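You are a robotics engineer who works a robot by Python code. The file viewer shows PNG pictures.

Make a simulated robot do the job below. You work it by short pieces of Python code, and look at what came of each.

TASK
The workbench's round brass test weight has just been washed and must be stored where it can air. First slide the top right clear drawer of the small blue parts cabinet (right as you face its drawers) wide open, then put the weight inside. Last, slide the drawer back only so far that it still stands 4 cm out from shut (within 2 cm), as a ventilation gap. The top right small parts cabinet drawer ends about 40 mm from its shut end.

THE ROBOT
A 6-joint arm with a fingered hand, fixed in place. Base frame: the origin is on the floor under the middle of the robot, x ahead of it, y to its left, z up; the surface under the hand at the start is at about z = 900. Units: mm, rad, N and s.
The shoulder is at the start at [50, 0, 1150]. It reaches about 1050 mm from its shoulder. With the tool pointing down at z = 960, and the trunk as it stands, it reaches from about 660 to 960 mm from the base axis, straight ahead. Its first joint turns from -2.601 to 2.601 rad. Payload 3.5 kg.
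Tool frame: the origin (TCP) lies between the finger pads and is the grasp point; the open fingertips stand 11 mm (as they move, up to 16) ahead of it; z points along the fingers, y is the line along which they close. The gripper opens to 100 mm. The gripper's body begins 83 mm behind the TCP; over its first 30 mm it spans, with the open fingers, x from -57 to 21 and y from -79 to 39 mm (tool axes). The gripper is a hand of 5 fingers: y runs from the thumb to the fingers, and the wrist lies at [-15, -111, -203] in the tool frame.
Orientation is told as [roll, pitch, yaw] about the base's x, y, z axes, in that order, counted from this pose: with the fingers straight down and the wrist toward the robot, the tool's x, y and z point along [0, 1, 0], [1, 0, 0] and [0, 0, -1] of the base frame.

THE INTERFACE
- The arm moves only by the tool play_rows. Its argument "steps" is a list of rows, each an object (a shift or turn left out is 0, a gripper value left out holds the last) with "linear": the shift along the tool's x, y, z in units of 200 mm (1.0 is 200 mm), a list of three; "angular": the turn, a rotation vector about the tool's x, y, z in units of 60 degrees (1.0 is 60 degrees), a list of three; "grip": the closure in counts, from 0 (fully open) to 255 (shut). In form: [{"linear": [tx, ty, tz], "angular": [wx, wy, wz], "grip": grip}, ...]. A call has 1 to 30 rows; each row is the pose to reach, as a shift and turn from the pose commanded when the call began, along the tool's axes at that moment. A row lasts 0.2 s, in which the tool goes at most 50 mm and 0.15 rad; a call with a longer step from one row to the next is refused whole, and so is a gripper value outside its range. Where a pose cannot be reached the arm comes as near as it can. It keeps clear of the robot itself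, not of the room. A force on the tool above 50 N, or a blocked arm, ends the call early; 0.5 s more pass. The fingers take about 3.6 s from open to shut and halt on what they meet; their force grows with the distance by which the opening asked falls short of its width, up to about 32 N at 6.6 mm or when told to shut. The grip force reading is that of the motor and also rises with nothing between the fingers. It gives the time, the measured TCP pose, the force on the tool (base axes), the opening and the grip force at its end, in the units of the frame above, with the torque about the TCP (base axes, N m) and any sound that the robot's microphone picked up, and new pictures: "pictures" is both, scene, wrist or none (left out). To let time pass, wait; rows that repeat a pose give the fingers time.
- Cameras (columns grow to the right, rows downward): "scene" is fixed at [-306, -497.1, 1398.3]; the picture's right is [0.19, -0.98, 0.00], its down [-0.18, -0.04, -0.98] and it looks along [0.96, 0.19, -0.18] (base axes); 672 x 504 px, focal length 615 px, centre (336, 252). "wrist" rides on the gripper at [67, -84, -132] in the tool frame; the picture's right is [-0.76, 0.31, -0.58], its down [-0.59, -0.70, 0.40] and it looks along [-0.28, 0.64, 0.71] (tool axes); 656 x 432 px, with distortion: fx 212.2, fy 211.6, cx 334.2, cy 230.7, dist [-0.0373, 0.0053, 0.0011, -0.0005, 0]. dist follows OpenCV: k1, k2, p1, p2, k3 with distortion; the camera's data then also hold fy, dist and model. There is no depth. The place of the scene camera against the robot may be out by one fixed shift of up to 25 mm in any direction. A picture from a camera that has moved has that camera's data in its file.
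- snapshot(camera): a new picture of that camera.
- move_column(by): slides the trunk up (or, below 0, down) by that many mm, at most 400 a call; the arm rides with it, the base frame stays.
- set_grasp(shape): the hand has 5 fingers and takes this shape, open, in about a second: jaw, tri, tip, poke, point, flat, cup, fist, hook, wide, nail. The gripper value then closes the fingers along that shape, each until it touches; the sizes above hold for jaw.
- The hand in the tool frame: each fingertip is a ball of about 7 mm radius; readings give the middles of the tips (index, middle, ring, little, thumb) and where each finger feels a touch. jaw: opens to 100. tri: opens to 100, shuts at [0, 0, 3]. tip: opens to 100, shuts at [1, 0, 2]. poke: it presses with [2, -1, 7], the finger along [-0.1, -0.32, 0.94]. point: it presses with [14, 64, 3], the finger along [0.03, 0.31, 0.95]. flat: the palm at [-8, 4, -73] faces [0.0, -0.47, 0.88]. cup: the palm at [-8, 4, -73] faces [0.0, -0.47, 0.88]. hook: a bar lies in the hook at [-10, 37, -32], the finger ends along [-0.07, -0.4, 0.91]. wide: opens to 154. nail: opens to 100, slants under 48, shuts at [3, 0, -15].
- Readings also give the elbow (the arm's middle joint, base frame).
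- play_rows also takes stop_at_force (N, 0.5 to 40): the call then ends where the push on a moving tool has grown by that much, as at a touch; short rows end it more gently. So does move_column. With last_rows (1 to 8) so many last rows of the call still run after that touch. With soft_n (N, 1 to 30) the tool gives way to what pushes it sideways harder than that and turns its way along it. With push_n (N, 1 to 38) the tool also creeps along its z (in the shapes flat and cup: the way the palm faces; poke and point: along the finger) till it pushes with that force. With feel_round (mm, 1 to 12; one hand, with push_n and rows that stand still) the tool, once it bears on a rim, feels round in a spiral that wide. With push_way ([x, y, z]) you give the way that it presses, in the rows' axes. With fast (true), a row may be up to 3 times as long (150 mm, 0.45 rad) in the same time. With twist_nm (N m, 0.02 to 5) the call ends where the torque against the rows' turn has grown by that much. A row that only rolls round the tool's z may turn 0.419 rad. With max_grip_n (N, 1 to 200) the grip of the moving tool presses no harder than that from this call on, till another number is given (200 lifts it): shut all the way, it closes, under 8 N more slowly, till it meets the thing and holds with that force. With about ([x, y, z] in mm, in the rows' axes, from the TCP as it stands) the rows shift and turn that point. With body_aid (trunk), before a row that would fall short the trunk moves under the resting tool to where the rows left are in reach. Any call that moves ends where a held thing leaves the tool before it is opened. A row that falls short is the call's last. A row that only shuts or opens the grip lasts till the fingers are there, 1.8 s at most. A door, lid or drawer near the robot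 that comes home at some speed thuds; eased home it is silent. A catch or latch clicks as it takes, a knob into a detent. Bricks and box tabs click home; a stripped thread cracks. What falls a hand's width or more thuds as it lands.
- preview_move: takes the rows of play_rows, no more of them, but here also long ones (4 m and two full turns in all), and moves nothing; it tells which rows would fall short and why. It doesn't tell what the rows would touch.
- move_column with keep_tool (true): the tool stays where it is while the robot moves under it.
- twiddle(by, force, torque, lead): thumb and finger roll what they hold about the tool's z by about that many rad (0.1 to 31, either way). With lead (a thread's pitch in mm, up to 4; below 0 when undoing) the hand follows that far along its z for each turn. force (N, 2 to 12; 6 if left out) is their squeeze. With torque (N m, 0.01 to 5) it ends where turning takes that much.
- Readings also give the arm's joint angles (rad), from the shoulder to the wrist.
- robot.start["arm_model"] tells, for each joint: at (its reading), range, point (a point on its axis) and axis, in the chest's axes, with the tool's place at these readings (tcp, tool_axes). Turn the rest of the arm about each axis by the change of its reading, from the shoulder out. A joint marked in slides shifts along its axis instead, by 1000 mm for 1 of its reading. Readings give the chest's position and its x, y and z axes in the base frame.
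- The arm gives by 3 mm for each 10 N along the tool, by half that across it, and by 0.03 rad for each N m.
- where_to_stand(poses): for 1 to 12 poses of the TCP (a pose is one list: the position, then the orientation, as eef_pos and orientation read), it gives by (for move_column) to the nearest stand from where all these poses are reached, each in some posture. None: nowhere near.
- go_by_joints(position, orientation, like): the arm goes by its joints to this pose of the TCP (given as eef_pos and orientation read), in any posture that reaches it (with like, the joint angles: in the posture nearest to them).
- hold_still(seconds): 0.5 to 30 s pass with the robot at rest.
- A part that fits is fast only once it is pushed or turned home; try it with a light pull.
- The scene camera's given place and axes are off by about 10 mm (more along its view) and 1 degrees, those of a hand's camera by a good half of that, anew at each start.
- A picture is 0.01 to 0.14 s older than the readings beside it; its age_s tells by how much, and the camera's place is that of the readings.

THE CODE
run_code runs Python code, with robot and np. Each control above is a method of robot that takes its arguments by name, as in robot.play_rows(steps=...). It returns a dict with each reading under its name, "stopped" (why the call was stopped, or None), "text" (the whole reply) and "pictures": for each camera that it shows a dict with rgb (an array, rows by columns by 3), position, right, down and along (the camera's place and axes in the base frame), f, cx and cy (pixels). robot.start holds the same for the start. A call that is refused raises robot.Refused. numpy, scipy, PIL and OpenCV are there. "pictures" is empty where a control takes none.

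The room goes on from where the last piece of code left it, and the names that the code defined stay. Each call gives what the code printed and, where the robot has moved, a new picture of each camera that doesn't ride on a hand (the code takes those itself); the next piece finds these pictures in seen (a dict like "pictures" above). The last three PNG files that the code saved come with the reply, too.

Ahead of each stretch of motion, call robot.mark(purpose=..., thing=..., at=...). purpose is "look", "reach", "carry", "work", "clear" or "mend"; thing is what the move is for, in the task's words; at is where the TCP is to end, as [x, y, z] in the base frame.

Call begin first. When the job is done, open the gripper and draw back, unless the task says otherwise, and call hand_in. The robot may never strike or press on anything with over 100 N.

Request:
begin()

```text
The code runs in /workdir/runs/start0.
time_s: 0.0
eef_pos: [586.5, -452.1, 1238.6]
orientation: [0.001, 0.001, -0.001]
contact_force: [-0.1, 0.3, -0.7]
moment: [0.01, 0.01, 0.02]
grip_width: 99.8
gripper_force: 0.1
shape: jaw
fingertips: [[6.1, 55.4, 0.1], [-11.1, 57.3, 4.1], [-28.2, 56.6, -0.5], [-43.4, 53.2, -21.1], [-0.2, -58.2, 2.0]]
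joint angles: [0.831, 2.005, 0.0, 0.216, 0.461, -1.539, -0.735]
elbow: [415.2, -397.8, 1401.1]
trunk travel left (down, up): [-645.0, 65.0]
chest position: [0.5, -0.9, 1149.2]
chest axes: [[1.0, 0.0, -0.0005], [0.0, 1.0, 0.0004], [0.0005, -0.0004, 1.0]]
at 0 s; pictures: scene
```

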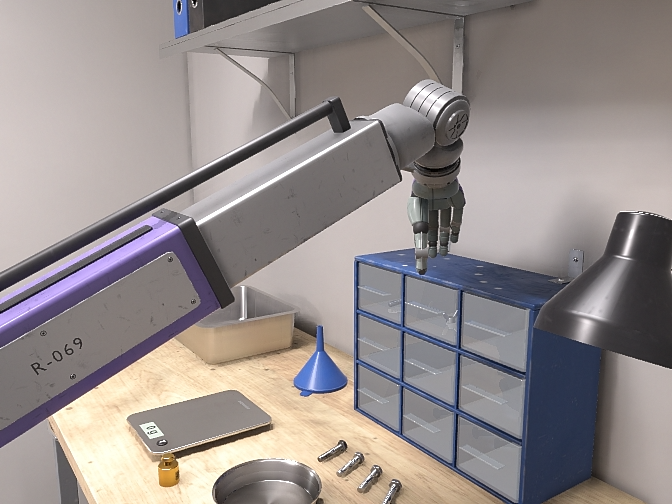

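```python
from PIL import Image
print(robot.start.keys())
print(robot.start['arm_model'])
print(robot.start['text'])
s=robot.snapshot(camera='scene'); w=robot.snapshot(camera='wrist')
S=s['pictures']['scene'];W=w['pictures']['wrist']
for P in (S,W): print({k:v for k,v in P.items() if k!='rgb'})
Image.fromarray(S['rgb']).resize((1344,1008),Image.LANCZOS).save('s.png')
Image.fromarray(W['rgb']).resize((1312,864),Image.LANCZOS).save('w.png')
S0=S;W0=W
```

```text
dict_keys(['stopped', 'text', 'time_s', 'eef_pos', 'orientation', 'contact_force', 'moment', 'grip_width', 'gripper_force', 'shape', 'fingertips', 'joint angles', 'elbow', 'trunk travel left (down, up)', 'chest position', 'chest axes', 'pictures', 'arm_model'])
{'at': [0.8313, 2.00521, 0.0, 0.21625, 0.46094, -1.53903, -0.73496], 'range': [[-2.56563, 2.56563], [0.66323, 2.40855], [0.0, 0.0], [0.0, 0.33161], [-2.86234, 2.86234], [-2.00713, 2.00713], [-3.00197, 3.00197]], 'point': [[49.5, 0.5, -129.7], [49.5, 0.5, 0.3], [269.4, -240.7, 152.1], [413.8, -399.0, 251.7], [413.8, -399.0, 251.7], [474.9, -466.0, 293.8], [514.1, -466.0, 241.9]], 'axis': [[0.0005, -0.0004, -1.0], [-0.7388, -0.6739, 0.0], [0.0, 0.0, 0.0], [0.6111, -0.67, 0.4215], [0.6111, -0.67, 0.4215], [-0.5353, -0.7421, -0.4034], [0.6022, -0.0004, -0.7984]], 'slides': [False, False, False, True, False, False, False], 'tcp': [586.2, -451.1, 90.9], 'tool_axes': [[0.0, 1.0, -0.0005], [1.0, 0.0, 0.0005], [0.0005, -0.0005, -1.0]]}
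time_s: 0.0
eef_pos: [586.5, -452.1, 1238.6]
orientation: [0.001, 0.001, -0.001]
contact_force: [-0.1, 0.3, -0.7]
moment: [0.01, 0.01, 0.02]
grip_width: 99.8
gripper_force: 0.1
shape: jaw
fingertips: [[6.1, 55.4, 0.1], [-11.1, 57.3, 4.1], [-28.2, 56.6, -0.5], [-43.4, 53.2, -21.1], [-0.2, -58.2, 2.0]]
joint angles: [0.831, 2.005, 0.0, 0.216, 0.461, -1.539, -0.735]
elbow: [415.2, -397.8, 1401.1]
trunk travel left (down, up): [-645.0, 65.0]
chest position: [0.5, -0.9, 1149.2]
chest axes: [[1.0, 0.0, -0.0005], [0.0, 1.0, 0.0004], [0.0005, -0.0004, 1.0]]
{'position': array([-306. , -497.1, 1398.3]), 'right': array([ 0.1906, -0.9817,  0.    ]), 'down': array([-0.1816, -0.0353, -0.9827]), 'along': array([ 0.9647,  0.1873, -0.185 ]), 'f': 615.0, 'cx': 336.0, 'cy': 252.0, 'age_s': 0.093}
{'position': array([ 502.5, -384.5, 1371.9]), 'right': array([ 0.3071, -0.757 ,  0.5768]), 'down': array([-0.704 , -0.5885, -0.3976]), 'along': array([ 0.6405, -0.284 , -0.7136]), 'f': 212.2, 'cx': 334.2, 'cy': 230.7, 'fy': 211.6, 'dist': array([-0.0373,  0.0053,  0.0011, -0.0005,  0.    ]), 'model': 'radial', 'age_s': 0.075}
at 0 s; pictures: s.png, w.png
```

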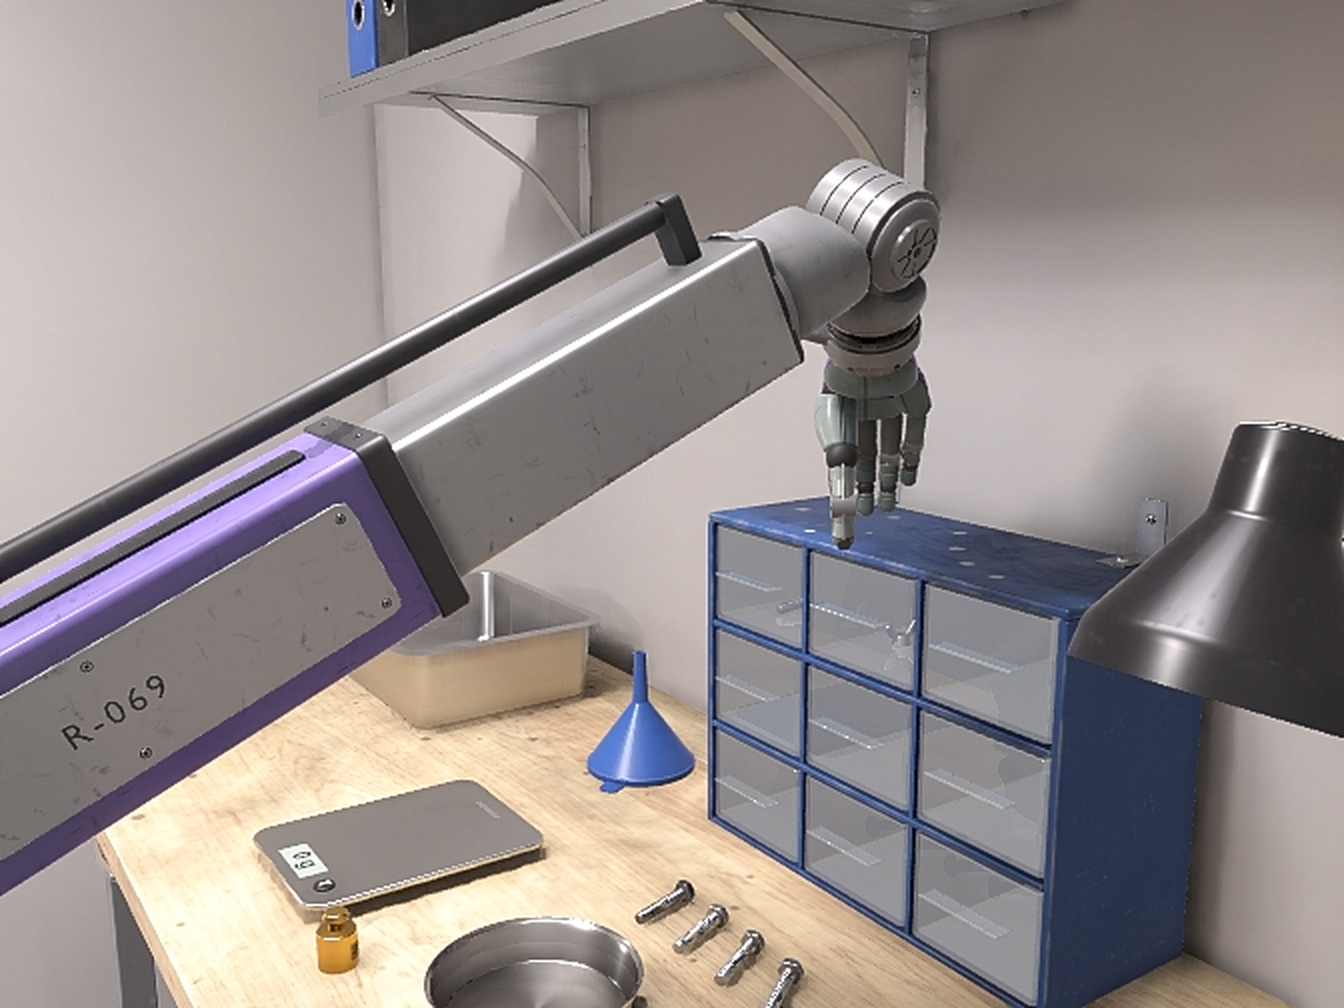

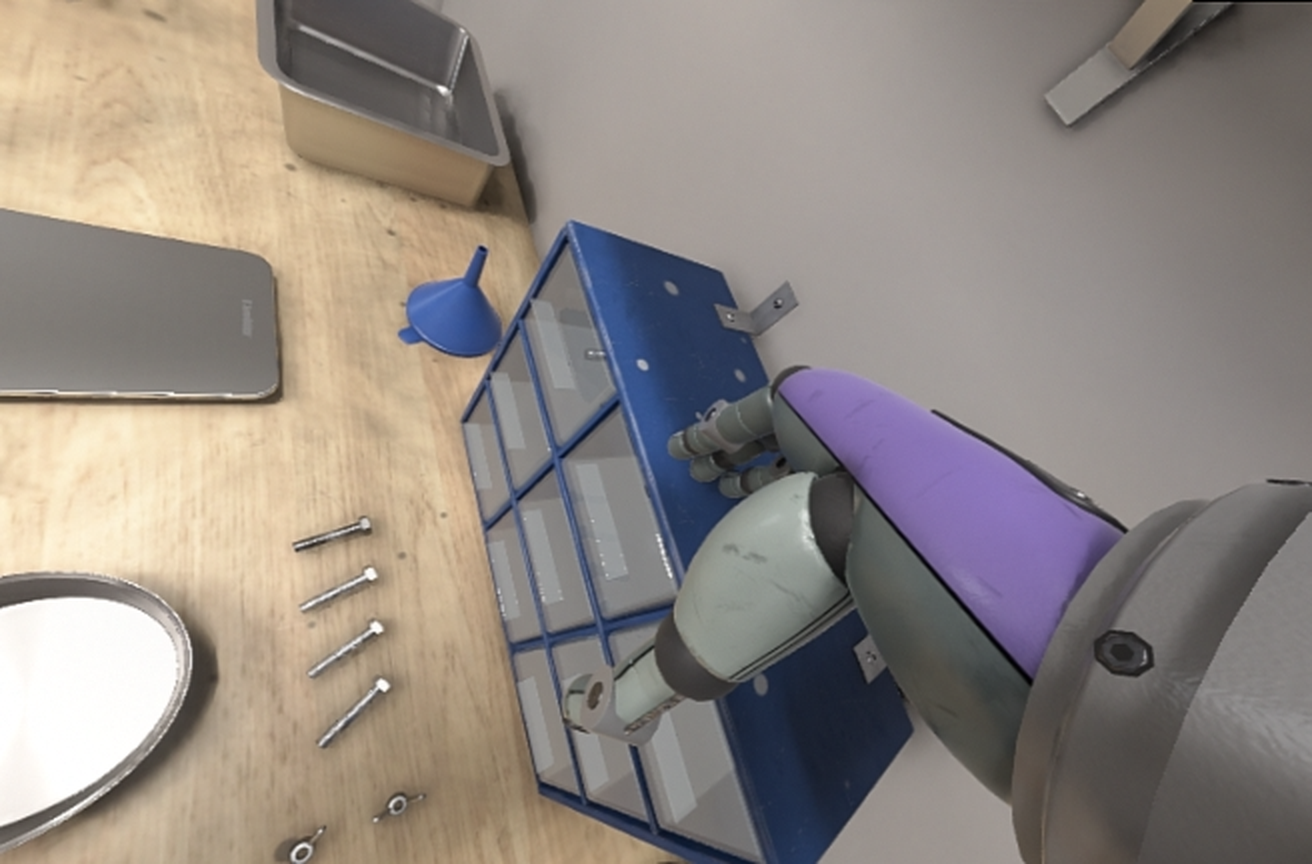

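```python
import cv2
from PIL import ImageDraw
def crop(P,box,sc,name,grid=20):
    im=Image.fromarray(P['rgb'] if isinstance(P,dict) else P).crop(box).resize(((box[2]-box[0])*sc,(box[3]-box[1])*sc),Image.BICUBIC)
    d=ImageDraw.Draw(im)
    if grid:
        for x in range((box[0]//grid+1)*grid,box[2],grid):
            X=(x-box[0]+.5)*sc; d.line([(X,0),(X,10)],fill='red'); d.text((X+2,10),str(x),fill='red')
            for y in range((box[1]//grid+1)*grid,box[3],grid):
                Y=(y-box[1]+.5)*sc; d.ellipse([X-1,Y-1,X+1,Y+1],fill='red')
        for y in range((box[1]//grid+1)*grid,box[3],grid):
            Y=(y-box[1]+.5)*sc; d.line([(0,Y),(10,Y)],fill='red'); d.text((12,Y-5),str(y),fill='red')
    im.save(name)
def avg(cam,n=6):
    ps=[robot.snapshot(camera=cam)['pictures'][cam] for i in range(n)]
    P=dict(ps[-1]); P['rgb']=np.mean([p['rgb'].astype(float) for p in ps],0).round().astype(np.uint8); return P
S0=avg('scene');W0=avg('wrist')
crop(S0,(340,230,620,504),4,'a.png')
crop(W0,(210,90,480,432),4,'b.png')
crop(S0,(440,270,560,390),9,'c.png',10)
```

```text
at 0 s; pictures: a.png, b.png, c.png
```

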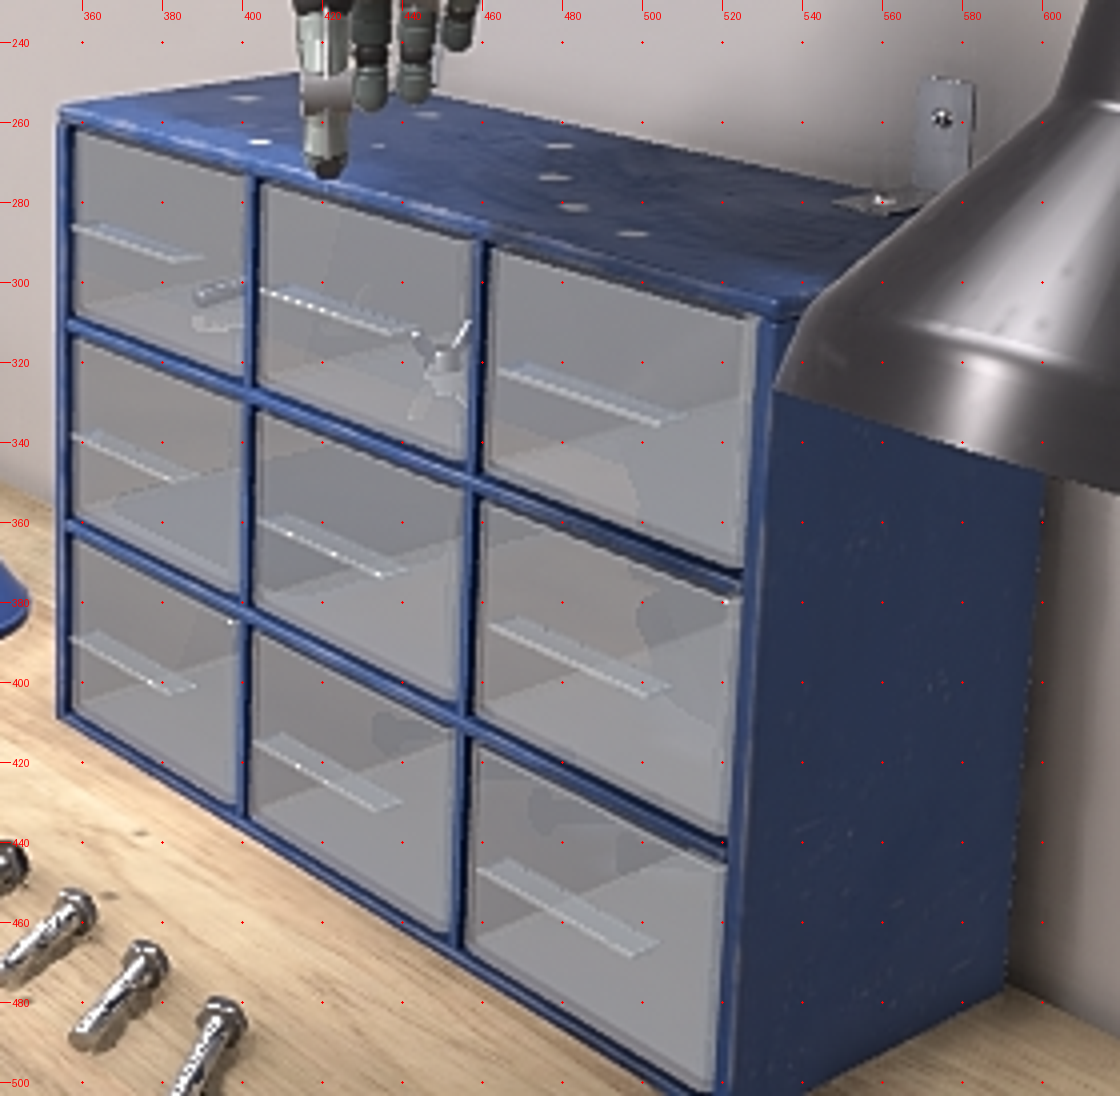

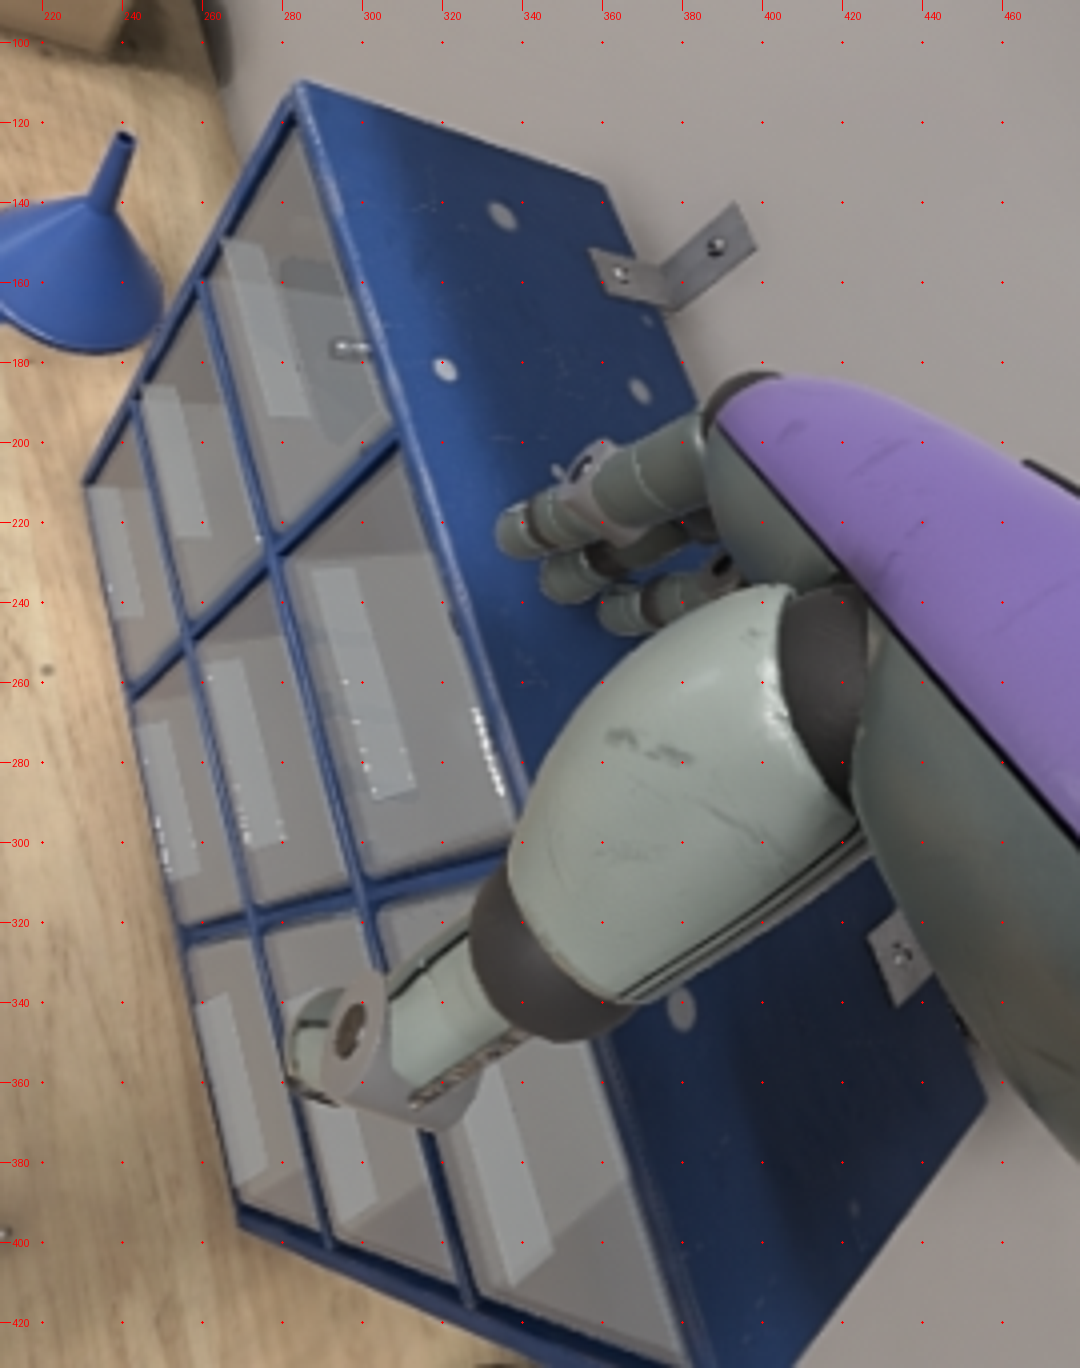

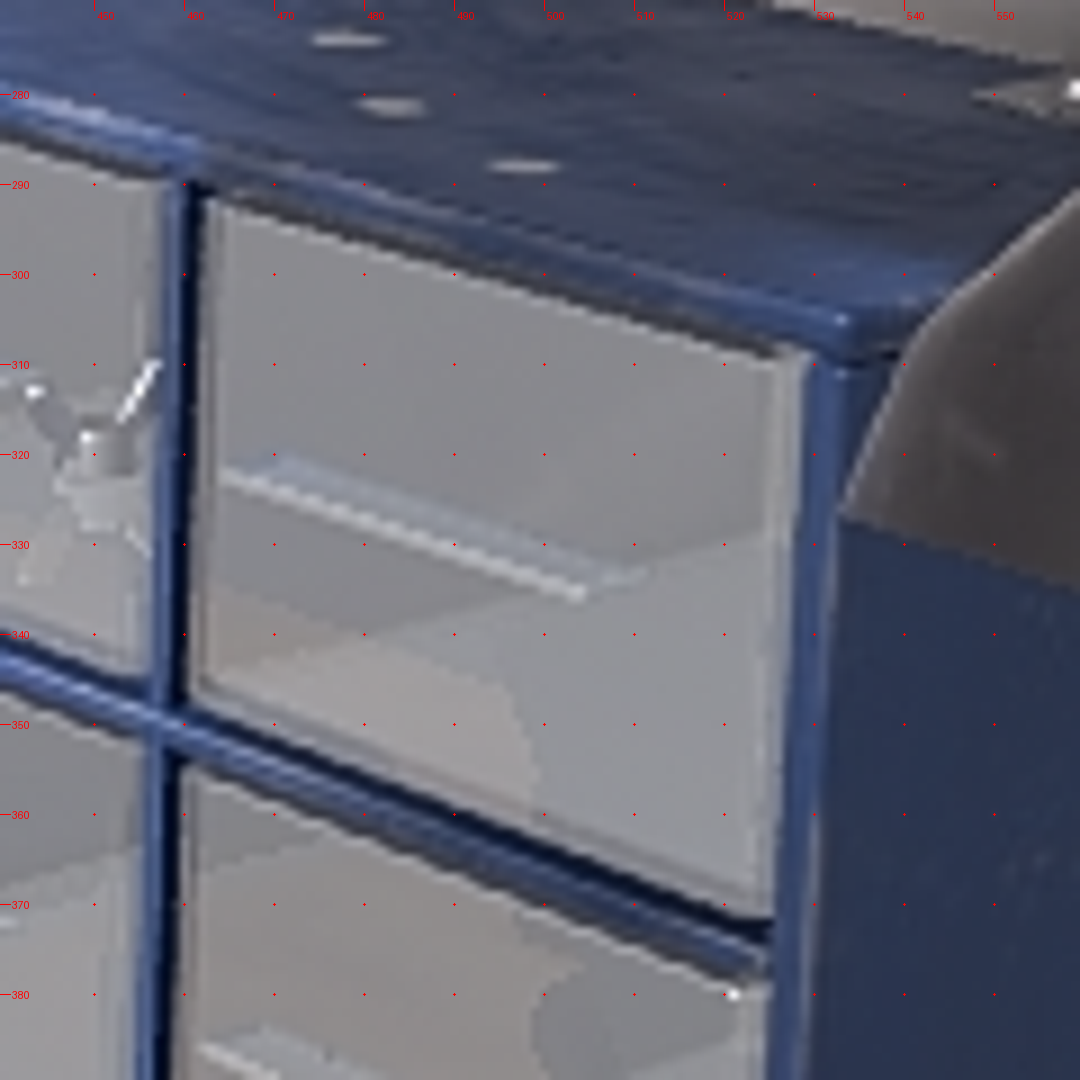

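```python
from scipy.spatial.transform import Rotation as Rot
from scipy.optimize import least_squares
np.set_printoptions(precision=2,suppress=True,linewidth=150)
def Km(P): return np.array([[P['f'],0,P['cx']],[0,P.get('fy',P['f']),P['cy']],[0,0,1.]])
def Rc(P): return np.array([P['right'],P['down'],P['along']]).T
def ray(P,uv):
    d=np.array(P.get('dist',np.zeros(5)),float)
    n=cv2.undistortPoints(np.array([[uv]],float),Km(P),d)[0,0]
    v=Rc(P)@np.array([n[0],n[1],1]); return np.array(P['position'],float),v/np.linalg.norm(v)
def proj(P,X):
    X=np.atleast_2d(np.array(X,float)); c=(X-P['position'])@Rc(P)
    d=np.array(P.get('dist',np.zeros(5)),float)
    return cv2.projectPoints(c,np.zeros(3),np.zeros(3),Km(P),d)[0][:,0]
def tri(obs):
    A=np.zeros((3,3));b=np.zeros(3);rs=[]
    for P,uv in obs:
        o,v=ray(P,uv);M=np.eye(3)-np.outer(v,v);A+=M;b+=M@o;rs.append((o,M))
    X=np.linalg.solve(A,b);return X,[round(float(np.linalg.norm(M@(X-o))),1) for o,M in rs]
def onz(P,uv,z):
    o,v=ray(P,uv);return o+v*(z-o[2])/v[2]
R0=np.array([[0,1,0],[1,0,0],[0,0,-1.]]).T
def Rof(o): return Rot.from_euler('xyz',o).as_matrix()@R0
def ori(R): return Rot.from_matrix(R@R0.T).as_euler('xyz')
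pairs={'TLtop':((354.5,256),(284.5,110)),'BL':((354,408.5),(230.5,210.5)),
'x11':((401.5,328),(277.5,227.5)),'x12':((457.7,349.5),(300.5,312.5)),'x21':((400.5,382),(256.5,249)),'x22':((455.5,409.5),(273,319)),
'b1':((399.8,433),(242.5,263)),'b2':((453.5,465.5),(255.5,324)),'r1':((526.5,376),(327.5,417)),'r2':((523,442),(292,402)),
'spot':((404.3,265),(320.6,181.7)),'spot2':((400.3,254),(335,143.3)),'spot3':((497.7,288),(380,342)),'screw':((560,279.5),(435,328.3)),'funnel':((319.7,326),(240.6,123.6)),
'h2a':((404,301.5),(287,232)),'h2b':((436,312),(303,289.5)),'h2c':((445,311),(313.3,286.5)),'h3b':((504,335.3),(337.5,411)),'h3c':((511.5,333.3),(347.7,402.3)),
'bolt1':((342,444),(182.5,262)),'bolt4':((395,483),(191,342.5))}
for k,(a,b) in pairs.items(): print(k,*tri([(S0,a),(W0,b)]))
st=robot.start
tips=np.array(st['eef_pos'])+np.array(st['fingertips'])@Rof(st['orientation']).T
print(proj(S0,tips));print(proj(W0,tips))
crop(S0,(395,190,475,285),10,'a.png',10)
crop(S0,(140,435,200,500),14,'b.png',10)
print(onz(S0,(168.5,481),900))
```

```text
TLtop [ 804.9  -313.82 1179.36] [2.7, 2.7]
BL [ 786.03 -315.3   884.25] [5.0, 5.0]
x11 [ 697.09 -412.28 1078.28] [3.2, 3.2]
x12 [ 599.88 -506.42 1080.02] [2.6, 2.6]
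x21 [ 692.09 -411.7   983.32] [4.3, 4.3]
x22 [ 598.04 -504.63  983.34] [4.6, 4.6]
b1 [ 690.97 -411.17  889.62] [5.6, 5.6]
b2 [ 595.55 -504.    890.9 ] [5.4, 5.4]
r1 [ 501.66 -596.6  1083.32] [2.4, 2.4]
r2 [ 501.74 -594.81  987.32] [5.0, 5.0]
spot [ 730.84 -414.23 1180.68] [1.1, 1.1]
spot2 [ 829.36 -399.37 1181.1 ] [0.2, 0.2]
spot3 [ 580.29 -561.93 1184.8 ] [0.7, 0.7]
screw [ 637.3  -655.57 1188.64] [0.9, 0.9]
funnel [ 914.61 -219.39 1005.26] [5.8, 5.8]
h2a [ 662.67 -419.68 1134.42] [1.7, 1.7]
h2b [ 606.6  -473.28 1135.63] [1.3, 1.3]
h2c [ 618.42 -485.85 1134.14] [2.1, 2.1]
h3b [ 509.76 -566.94 1136.26] [0.8, 0.8]
h3c [ 520.82 -577.68 1136.25] [0.6, 0.6]
bolt1 [ 627.86 -319.46  893.88] [6.5, 6.5]
bolt4 [ 520.45 -418.85  896.84] [6.1, 6.1]
[[420.2  241.13]
 [431.39 243.84]
 [442.67 241.35]
 [453.17 228.74]
 [419.87 256.2 ]]
[[347.26 221.43]
 [358.04 232.25]
 [373.25 240.95]
 [399.28 244.92]
 [304.32 350.21]]
[458.45 -97.74 900.  ]
at 0 s; pictures: a.png, b.png
```

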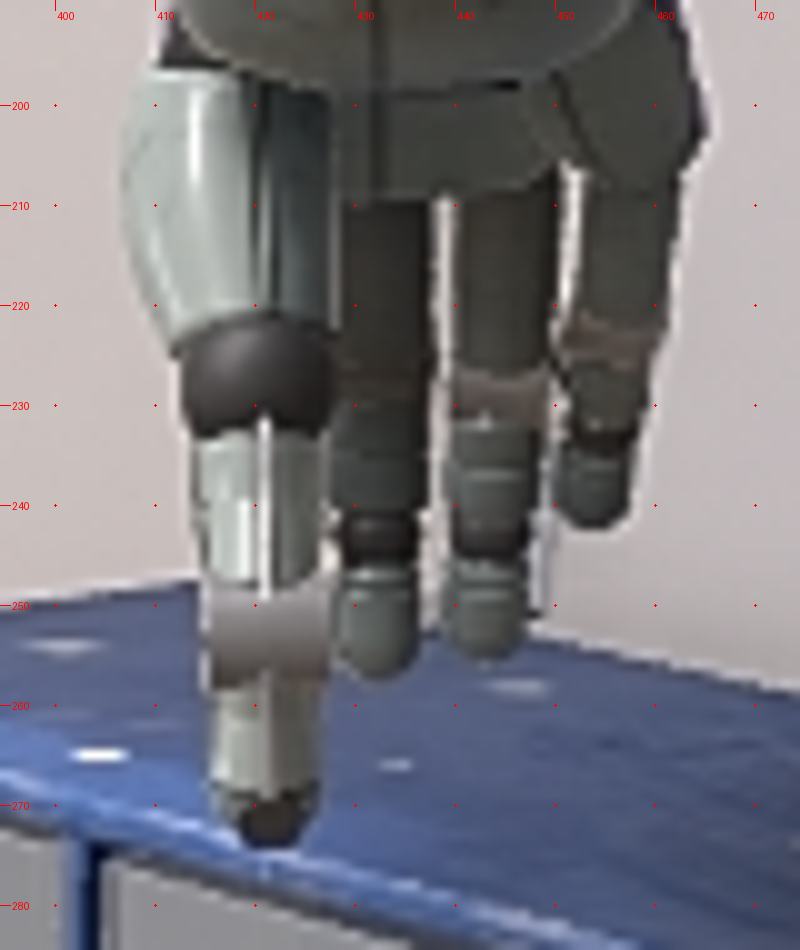

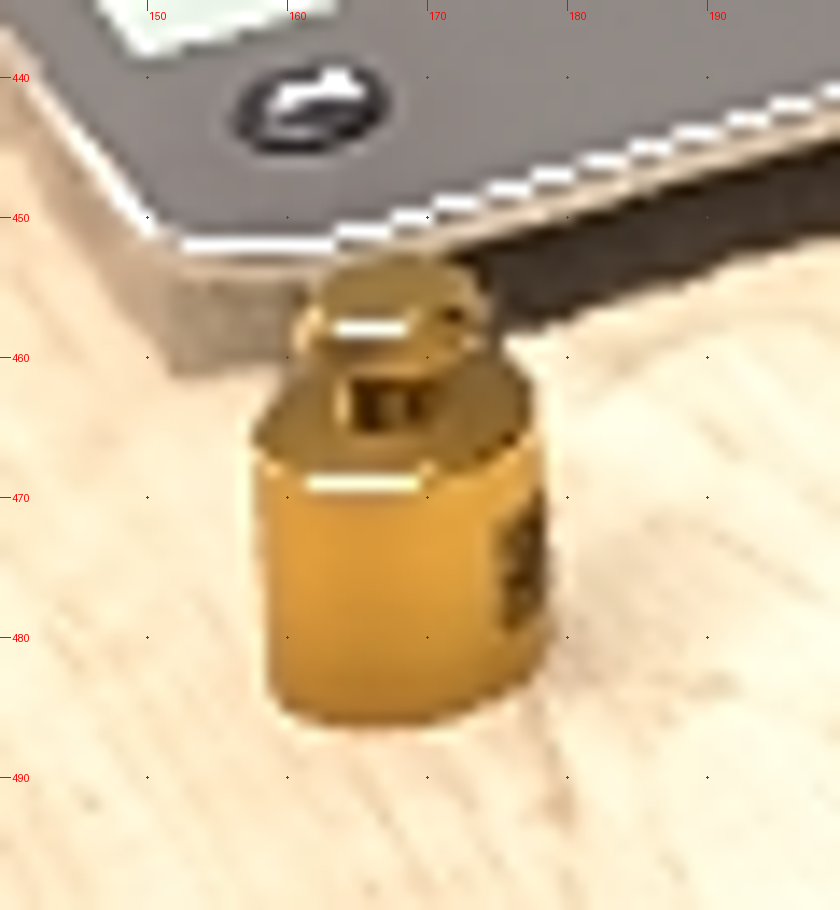

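```python
def corrS(P,p):
    Q=dict(P);R=Rot.from_rotvec(p[3:6]).as_matrix()@Rc(P)
    Q['position']=np.array(P['position'])+p[:3];Q['right'],Q['down'],Q['along']=R.T;return Q
def corrW(P,p):
    Q=dict(P);R=Rc(P)@Rot.from_rotvec(p[3:6]).as_matrix()
    Q['position']=np.array(P['position'])+Rc(P)@p[:3];Q['right'],Q['down'],Q['along']=R.T;return Q
# cabinet: origin = crossing x12 (left-bottom of the top right cell); u right, d into, z up
def cab(c,u,d,z):
    F=np.array([np.cos(c[3]),np.sin(c[3]),0]);Rt=np.array([F[1],-F[0],0])
    return np.array(c[:3])+u*Rt+d*F+np.array([0,0,z])
def model(c):
    w,h,tw,td,tz,D=c[4:10]
    M={'x11':(-w,0,0),'x12':(0,0,0),'x21':(-w,0,-h),'x22':(0,0,-h),'b1':(-w,0,-2*h),'b2':(0,0,-2*h),'r1':(w,0,0),'r2':(w,0,-h),'l1':(-2*w,0,0),'l2':(-2*w,0,-h),
    't1':(-w,0,h),'t2':(0,0,h),'t3':(w,0,h),'TLtop':(-2*w-2,0,h+2),'BL':(-2*w-2,0,-2*h-2),'TRtop':(w+2,0,h+2),'TLback':(-2*w-2,D,h+2),'TRback':(w+2,D,h+2),'BRback':(w+2,D,-2*h-2)}
    for r in range(3):
      for i in range(3):
        n=r*3+i+1;uc=(i-1.5)*w;z=tz-r*h
        M[f'h{n}a']=(uc-tw/2,-td,z);M[f'h{n}b']=(uc+tw/2,-td,z);M[f'h{n}c']=(uc+tw/2,c[10],z);M[f'h{n}d']=(uc-tw/2,c[10],z)
    return {k:cab(c,*v) for k,v in M.items()}
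oS={k:v[0] for k,v in pairs.items()};oW={k:v[1] for k,v in pairs.items()}
oS.update({'l1':(355.5,310),'l2':(355.3,360),'TRtop':(533,305),'BRback':(590.5,477),'t1':(402.3,271.5),'t2':(459.5,287),'h3a':(464,322),'h3d':(471.5,320.2),'h9a':(458.5,447),'h9b':(497.5,468),'h9c':(504.3,465),'h6a':(461.5,386),'h6b':(500.5,403),'h6c':(507.5,400.7),'h1b':(383,294.7),'h1c':(390,293.7)})
oW.update({'l1':(259,160),'l2':(243,189),'TLback':(360.3,135.5),'TRback':(456.3,364.7),'t1':(309.5,197),'h2d':(297.5,231),'h1b':(278,193.6),'h1c':(287.3,193.6),'h1a':(265,149),'h1d':(274.3,150),'h9a':(259,340.3),'h9b':(269,386.5),'h9c':(276.3,381),'h6b':(295.5,395.5),'h6c':(303.8,389.5)})
views=[('S',S0,oS),('W',W0,oW)]
known=[('S',S0,tips[1],(432.3,252.8),1),('S',S0,tips[2],(443,251),1),('S',S0,tips[3],(453.7,238.2),1),('S',S0,tips[4],(421,268),2),
('W',W0,tips[0],(340.5,222.3),2),('W',W0,tips[1],(351,234),2),('W',W0,tips[2],(365.5,242),2),('W',W0,tips[4],(295,351),4)]
free=['spot','spot2','spot3','screw','funnel','bolt1','bolt4']
free0={k:tri([(S0,oS[k]),(W0,oW[k])])[0] for k in free}
def fit(extra=None,show=True):
    def res(x):
        ps,pw,c=x[:6],x[6:12],x[12:23];M=model(c)
        for i,k in enumerate(free):M[k]=x[23+3*i:26+3*i]
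        r=list(ps[:3]/14)+list(ps[3:]/.014)+list(pw[:3]/4)+list(pw[3:]/.009)
        for t,P,o in views:
            Q=corrS(P,ps) if t=='S' else corrW(P,pw)
            ks=list(o);r+=list(((proj(Q,[M[k] for k in ks])-np.array([o[k] for k in ks]))/.7).ravel())
        for t,P,X,uv,sg in known:
            Q=corrS(P,ps) if t=='S' else corrW(P,pw)
            r+=list((proj(Q,X)[0]-uv)/sg)
        r.append((c[2]-2*c[5]-2-900)/5)
        if extra: r+=extra(c)
        return np.array(r)
    x0=np.r_[np.zeros(12),600,-506,1085,-.8,133,96,78,16,52,150,0,np.concatenate([free0[k] for k in free])]
    s=least_squares(res,x0,loss='soft_l1',x_scale='jac');sd=np.sqrt(np.diag(np.linalg.inv(s.jac.T@s.jac)))
    x=s.x
    if show:
        print('S',x[:3],np.degrees(x[3:6]),'W',x[6:9],np.degrees(x[9:12]));print('cab',x[12:23],np.degrees(x[15]),'sd',sd[12:23]);print('rms',np.sqrt(np.mean(s.fun**2)),np.abs(s.fun).max())
    return x[:6],x[6:12],x[12:23],s
ps,pw,c,sol=fit()
M=model(c);print([M['h3'+k] for k in 'abcd'])
Sc=corrS(S0,ps);zt=c[2]-2*c[5]-2
print('table',zt,'weight',onz(Sc,(168.5,481),zt),'edge',onz(Sc,(50,420),zt),onz(Sc,(97,503),zt))
am=robot.start['arm_model']
def fk(q,chest):
    T=np.eye(4)
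    for i in range(7):
        a=np.array(am['axis'][i],float);dq=q[i]-am['at'][i];A=np.eye(4)
        if np.linalg.norm(a)<.5: continue
        a/=np.linalg.norm(a)
        if am['slides'][i]:A[:3,3]=a*dq*1000
        else:
            R=Rot.from_rotvec(a*dq).as_matrix();p=np.array(am['point'][i]);A[:3,:3]=R;A[:3,3]=p-R@p
        T=T@A
    return T[:3,:3]@np.array(am['tcp'])+T[:3,3]+np.array([.5,-.9,chest]),T[:3,:3]@np.array(am['tool_axes']).T
def ik(p,R,chest,q0):
    def r(q):
        P,Q=fk(q,chest);return np.r_[(P-p)/200,Rot.from_matrix(Q@R.T).as_rotvec(),q[2]]
    return least_squares(r,q0,method='lm').x
print(fk(am['at'],1149.2))
```

```text
S [ 1.16  5.81 17.35] [ 0.18  0.17 -0.3 ] W [ 4.68 -0.96 -0.32] [-0.03  0.51 -0.76]
cab [ 596.46 -505.6  1097.44   -0.79  129.64   97.32   73.82   16.95   53.26  155.99   -2.05] -45.08903281437149 sd [1.63 0.97 1.74 0.01 1.19 0.93 0.83 0.55 0.7  2.42 0.56]
rms 0.8483470461791296 3.7734587174694365
[array([ 564.72, -513.3 , 1150.7 ]), array([ 512.45, -565.42, 1150.7 ]), array([ 522.96, -575.97, 1150.7 ]), array([ 575.24, -523.85, 1150.7 ])]
table 900.8113837101258 weight [483.94 -82.06 900.81] edge [634.7  224.66 900.81] [412.56  -7.02 900.81]
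(array([ 586.7, -452. , 1240.1]), array([[ 0.,  1.,  0.],
       [ 1.,  0., -0.],
       [-0.,  0., -1.]]))
at 0 s; pictures: none, as the robot has not moved
```

```python
F=np.array([np.cos(c[3]),np.sin(c[3]),0]);Rt=np.array([F[1],-F[0],0]);U=np.array([0,0,1.])
tab=(M['h3a']+M['h3b'])/2
def frame(z,y):
    z=z/np.linalg.norm(z);y=y-z*(y@z);y/=np.linalg.norm(y);return np.array([np.cross(y,z),y,z]).T
def Rz(d):return Rot.from_euler('z',d,degrees=True).as_matrix()
def Rax(a,d):return Rot.from_rotvec(np.array(a)*np.radians(d)).as_matrix()
print(am['range'])
for yaw in (0,-8,-15,-25):
  for pit in (0,8):
    R=Rz(yaw)@Rax(Rt,-pit)@frame(F,-U)
    for ch in (1020,):
        print('up',yaw,pit,ch,[ik(tab+F*d,R,ch,[.8,2,0,.1,0,-1.2,2.9]) for d in (5,-125)])
for yaw in (0,-15,-30,-40,15,30):
    R=Rz(yaw)@frame(F,U)
    print('down',yaw,[ik(tab+F*d,R,1214,[.8,1.2,0,.1,0,1,0]) for d in (5,-125)])
Wt=np.array([484,-82,925.])
for yaw in (0,20,40):
    R=Rz(yaw)@frame(-U,Rt)
    for ch in (1020,1150):
        print('pick',yaw,ch,ik(Wt,R,ch,[.1,1.5,0,.1,0,-1.5,2]))
for ch in (1020,1150):print('place',ik(tab-F*50-U*25,frame(-U,Rt),ch,[.7,1.9,0,.1,0,-1.5,2]))
```

```text
[[-2.56563, 2.56563], [0.66323, 2.40855], [0.0, 0.0], [0.0, 0.33161], [-2.86234, 2.86234], [-2.00713, 2.00713], [-3.00197, 3.00197]]
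up 0 0 1020 [array([ 0.82,  2.  ,  0.  ,  0.1 ,  0.03, -1.07,  3.1 ]), array([ 0.84,  2.11,  0.  , -0.01,  0.04, -1.19,  3.1 ])]
up 0 8 1020 [array([ 0.82,  2.03,  0.  ,  0.13,  0.03, -1.24,  3.11]), array([ 0.83,  2.14,  0.  ,  0.02,  0.03, -1.36,  3.1 ])]
up -8 0 1020 [array([ 0.77,  2.  ,  0.  ,  0.11, -0.14, -1.08,  3.3 ]), array([ 0.77,  2.11,  0.  , -0.01, -0.14, -1.2 ,  3.29])]
up -8 8 1020 [array([ 0.78,  2.02,  0.  ,  0.13, -0.11, -1.25,  3.28]), array([ 0.77,  2.14,  0.  ,  0.02, -0.11, -1.36,  3.27])]
up -15 0 1020 [array([ 0.73,  1.99,  0.  ,  0.11, -0.29, -1.11,  3.47]), array([ 0.71,  2.1 ,  0.  , -0.  , -0.29, -1.22,  3.45])]
up -15 8 1020 [array([ 0.74,  2.02,  0.  ,  0.14, -0.23, -1.27,  3.44]), array([ 0.72,  2.13,  0.  ,  0.02, -0.23, -1.38,  3.42])]
up -25 0 1020 [array([ 0.67,  1.98,  0.  ,  0.13, -0.47, -1.18,  3.69]), array([ 0.64,  2.08,  0.  ,  0.01, -0.48, -1.28,  3.67])]
up -25 8 1020 [array([ 0.69,  2.01,  0.  ,  0.15, -0.38, -1.32,  3.64]), array([ 0.66,  2.11,  0.  ,  0.04, -0.39, -1.43,  3.62])]
down 0 [array([ 0.88,  1.25,  0.  ,  0.08, -0.09,  0.97,  0.11]), array([ 0.91,  1.16,  0.  , -0.04, -0.11,  1.06,  0.13])]
down -15 [array([ 0.78,  1.25,  0.  ,  0.08,  0.26,  1.  , -0.31]), array([ 0.78,  1.16,  0.  , -0.04,  0.24,  1.09, -0.28])]
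down -30 [array([ 0.69,  1.26,  0.  ,  0.1 ,  0.54,  1.12, -0.67]), array([ 0.66,  1.18,  0.  , -0.02,  0.55,  1.21, -0.64])]
down -40 [array([ 0.64,  1.27,  0.  ,  0.12,  0.69,  1.23, -0.86]), array([ 0.6 ,  1.2 ,  0.  , -0.  ,  0.69,  1.32, -0.84])]
down 15 [array([ 0.97,  1.26,  0.  ,  0.1 , -0.41,  1.04,  0.5 ]), array([ 1.03,  1.18,  0.  , -0.02, -0.44,  1.14,  0.51])]
down 30 [array([ 1.05,  1.28,  0.  ,  0.13, -0.65,  1.19,  0.81]), array([ 1.12,  1.21,  0.  ,  0.01, -0.68,  1.29,  0.82])]
pick 0 1020 [-0.01  1.78  0.    0.03 -0.54 -2.2   2.14]
pick 0 1150 [-0.01  1.53  0.    0.02 -0.47 -1.98  2.28]
pick 20 1020 [-0.05  1.8   0.    0.   -0.64 -2.04  1.84]
pick 20 1150 [-0.05  1.52  0.   -0.01 -0.58 -1.82  2.  ]
pick 40 1020 [-0.07  1.82  0.   -0.04 -0.67 -1.86  1.55]
pick 40 1150 [-0.07  1.52  0.   -0.05 -0.64 -1.62  1.73]
place [ 0.67  2.    0.    0.25 -0.71 -1.98  1.39]
place [ 0.67  1.83  0.    0.21 -0.67 -1.85  1.5 ]
at 0 s; pictures: none, as the robot has not moved
```

```python
last=robot.start
def pose(r=None):
    r=r or last;return np.array(r['eef_pos'],float),Rof(r['orientation'])
def rows_of(path,base=None):
    p0,Q0=base or pose();rows=[]
    for it in path:
        p,R=it[0],it[1]
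        d={'linear':[float(v) for v in Q0.T@(p-p0)/200],'angular':[float(v) for v in Rot.from_matrix(Q0.T@R).as_rotvec()/np.radians(60)]}
        if len(it)>2 and it[2] is not None:d['grip']=int(round(it[2]))
        rows.append(d)
    return rows
def steps(path):
    p,R=pose();a=b=0
    for it in path:
        a=max(a,np.linalg.norm(it[0]-p));b=max(b,Rot.from_matrix(R.T@it[1]).magnitude());p,R=it[:2]
    return a,b
def play(path,base=None,**k):
    global last
    last=robot.play_rows(steps=rows_of(path,base),**k);print(last['text']);return last
def ease(n,a=.2):
    t=(np.arange(n)+.5)/n;v=np.minimum(1,np.minimum(t,1-t)/a);return np.cumsum(v)/v.sum()
def tocab(X):
    d=np.array(X)-c[:3];return np.stack([d@Rt,d@F,d@U],-1)
handpts=np.array([[x,y,z] for x in(-58,24) for y in(-68,67) for z in(-127,11)]+[[90,-84,-120]])
Rg=Rz(7)@Rax(Rt,-3)@frame(F,-U)
p0,Q0=pose();pA=tab-F*70+U*88+Rt*3
q0=np.array(last['joint angles']);qA=ik(pA,Rg,1149,[.8,2,0,.1,0,-1.2,2.9]);print(qA)
path=[];q=q0
for s in ease(30,.12):
    R=fk(q0+(qA-q0)*s,1149)[1];sp=1-(1-s)**2;p=p0+(pA-p0)*sp
    path.append((p,R,165*min(1,s*1.5)));q=ik(p,R,1149,q)
    h=tocab(p+handpts@R.T);cl=np.hypot(np.maximum(0,-h[:,1]),np.maximum(0,h[:,2]-99.5)).min()
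    print(q,round(cl),proj(Sc,p+handpts@R.T)[:,0].max().round())
print(steps(path));print(robot.preview_move(steps=rows_of(path))['text'])
```

```text
[ 0.89  2.    0.    0.03  0.19 -1.15  2.92]
[ 0.83  2.    0.    0.22  0.46 -1.54 -0.72] 30 468.0
[ 0.84  2.    0.    0.21  0.46 -1.53 -0.67] 29 473.0
[ 0.85  2.    0.    0.21  0.46 -1.53 -0.58] 26 482.0
[ 0.87  2.    0.    0.2   0.45 -1.52 -0.45] 22 495.0
[ 0.88  2.    0.    0.2   0.45 -1.51 -0.33] 17 506.0
[ 0.9   2.01  0.    0.19  0.44 -1.5  -0.2 ] 12 517.0
[ 0.91  2.01  0.    0.19  0.44 -1.49 -0.07] 7 527.0
[ 0.92  2.    0.    0.18  0.44 -1.48  0.06] 2 534.0
[ 0.94  2.    0.    0.17  0.43 -1.47  0.19] 6 540.0
[ 0.95  2.    0.    0.16  0.43 -1.45  0.32] 16 544.0
[ 0.96  2.    0.    0.15  0.42 -1.44  0.45] 26 545.0
[ 0.97  2.    0.    0.14  0.42 -1.43  0.58] 30 544.0
[ 0.98  2.    0.    0.14  0.41 -1.41  0.71] 28 541.0
[ 0.98  2.    0.    0.13  0.41 -1.4   0.84] 26 539.0
[ 0.99  2.    0.    0.12  0.4  -1.39  0.98] 25 540.0
[ 0.99  2.    0.    0.11  0.39 -1.37  1.12] 24 539.0
[ 0.99  2.    0.    0.1   0.38 -1.35  1.25] 26 536.0
[ 0.99  2.    0.    0.09  0.37 -1.34  1.39] 29 530.0
[ 0.99  2.    0.    0.08  0.36 -1.32  1.53] 33 522.0
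[ 0.99  2.    0.    0.07  0.35 -1.3   1.68] 38 512.0
[ 0.98  2.    0.    0.06  0.34 -1.28  1.82] 44 500.0
[ 0.97  2.    0.    0.06  0.32 -1.26  1.97] 50 490.0
[ 0.96  2.    0.    0.05  0.3  -1.24  2.12] 56 488.0
[ 0.95  2.    0.    0.04  0.28 -1.23  2.27] 61 484.0
[ 0.94  2.    0.    0.04  0.26 -1.21  2.42] 66 481.0
[ 0.92  2.    0.    0.03  0.24 -1.19  2.57] 70 477.0
[ 0.91  2.    0.    0.03  0.22 -1.17  2.72] 73 472.0
[ 0.9   2.    0.    0.03  0.2  -1.16  2.83] 75 472.0
[ 0.89  2.    0.    0.03  0.19 -1.15  2.9 ] 76 474.0
[ 0.89  2.    0.    0.03  0.19 -1.15  2.92] 77 474.0
(np.float64(7.360061909591354), 0.14053775862135212)
would fall short: row 25, 26, 27, 28, 29, 30 (row 25: the arm would meet the robot's body; short by 1.0 mm and 2.88 rad; another posture of the arm reaches the last pose; with body_aid the robot looks for a place from which the rows are in reach)
fingertips at the last pose, as now bent (base frame): [[482.0, -495.0, 1185.0], [495.0, -484.0, 1183.0], [502.0, -468.0, 1183.0], [495.0, -443.0, 1188.0], [492.0, -495.0, 1298.0]]
at 0 s; pictures: scene
```

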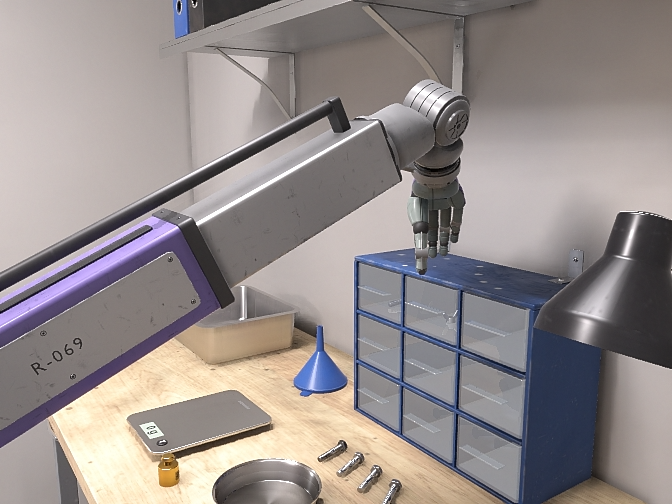

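```python
def rows_of(path,base=None):
    p0,Q0=base or pose();rows=[];pv=np.zeros(3)
    for it in path:
        p,R=it[0],it[1];v=Rot.from_matrix(Q0.T@R).as_rotvec();n=np.linalg.norm(v)
        if n>2:
            v2=v*(1-2*np.pi/n)
            if np.linalg.norm(v2-pv)<np.linalg.norm(v-pv):v=v2
        pv=v
        d={'linear':[float(x) for x in Q0.T@(p-p0)/200],'angular':[float(x) for x in v/np.radians(60)]}
        if len(it)>2 and it[2] is not None:d['grip']=int(round(it[2]))
        rows.append(d)
    return rows
hp=np.array([[6,56,0],[-11,57,4],[-28,58,0],[-43,54,-21],[0,-58,3],[-58,45,-70],[24,45,-70],[24,-79,-100],[-58,-79,-110],[90,-84,-120]])
path=[];q=q0;d=pA-p0
for s in ease(30,.12):
    R=fk(q0+(qA-q0)*s,1149)[1];p=p0+F*(d@F)*(1-(1-s)**4)+Rt*(d@Rt)*s**1.3+U*d[2]*s
    path.append((p,R,165*min(1,s*1.5)));q=ik(p,R,1149,q)
    h=tocab(p+hp@R.T);cl=np.hypot(np.maximum(0,-h[:,1]),np.maximum(0,h[:,2]-99.5)).min()
    print(round(cl),proj(Sc,p+hp@R.T)[:,0].max().round(),end=' | ')
print(steps(path));print(robot.preview_move(steps=rows_of(path))['text'])
rv=np.array([r['angular'] for r in rows_of(path)])*np.radians(60);print(np.linalg.norm(np.diff(rv,axis=0),axis=1).max())
```

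```text
38 467.0 | 37 467.0 | 37 470.0 | 36 474.0 | 34 478.0 | 32 481.0 | 30 483.0 | 29 485.0 | 30 485.0 | 33 483.0 | 36 481.0 | 39 477.0 | 42 473.0 | 44 475.0 | 46 477.0 | 49 478.0 | 53 478.0 | 57 477.0 | 61 475.0 | 65 472.0 | 70 468.0 | 74 463.0 | 78 461.0 | 81 462.0 | 84 462.0 | 86 460.0 | 88 457.0 | 88 454.0 | 87 454.0 | 87 455.0 | (np.float64(5.453611923255265), 0.14053775862135212)
every row is in reach
fingertips at the last pose, as now bent (base frame): [[482.0, -495.0, 1185.0], [495.0, -484.0, 1183.0], [502.0, -468.0, 1183.0], [495.0, -443.0, 1188.0], [492.0, -495.0, 1298.0]]
0.14511654552036182
at 0 s; pictures: scene
```

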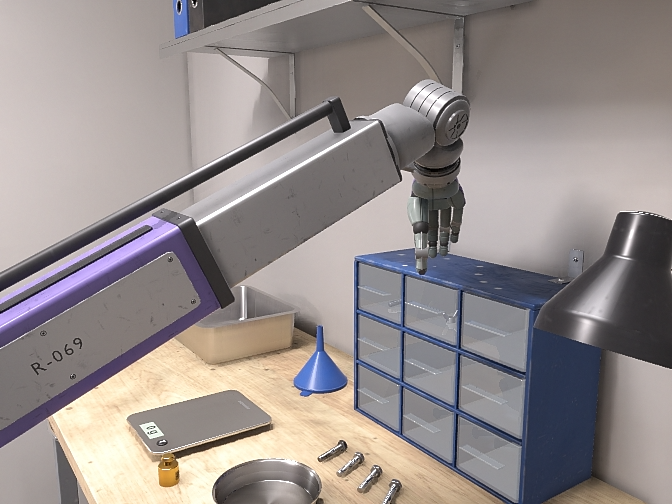

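```python
robot.mark(purpose='reach',thing='top right clear drawer (its pull tab)',at=[float(v) for v in tab+F*4])
play(path)
def look(n=4):
    S=avg('scene',n);W=avg('wrist',n)
    Image.fromarray(W['rgb']).resize((1312,864),Image.LANCZOS).save('w.png');return S,W,last
S1,W1,L1=look()
```

```text
time_s: 6.3
eef_pos: [488.1, -491.8, 1240.0]
orientation: [0.047, 1.519, 2.526]
contact_force: [0.5, -0.5, 0.2]
moment: [0.0, -0.01, 0.0]
grip_width: 37.2
gripper_force: 0.1
shape: jaw
fingertips: [[5.8, 24.9, 3.9], [-11.5, 24.9, 2.4], [-27.6, 25.3, 1.1], [-43.3, 27.5, -11.3], [0.0, -25.9, 2.9]]
joint angles: [0.888, 2.0, 0.0, 0.028, 0.188, -1.145, 2.915]
elbow: [285.4, -287.6, 1319.5]
joints allow a turn about the tool's z of: [0.175, -0.698]
trunk travel left (down, up): [-645.0, 65.0]
chest position: [0.2, -0.7, 1149.2]
chest axes: [[1.0, 0.0, -0.0002], [0.0, 1.0, 0.0003], [0.0002, -0.0003, 1.0]]
at 6 s; pictures: scene, w.png
```

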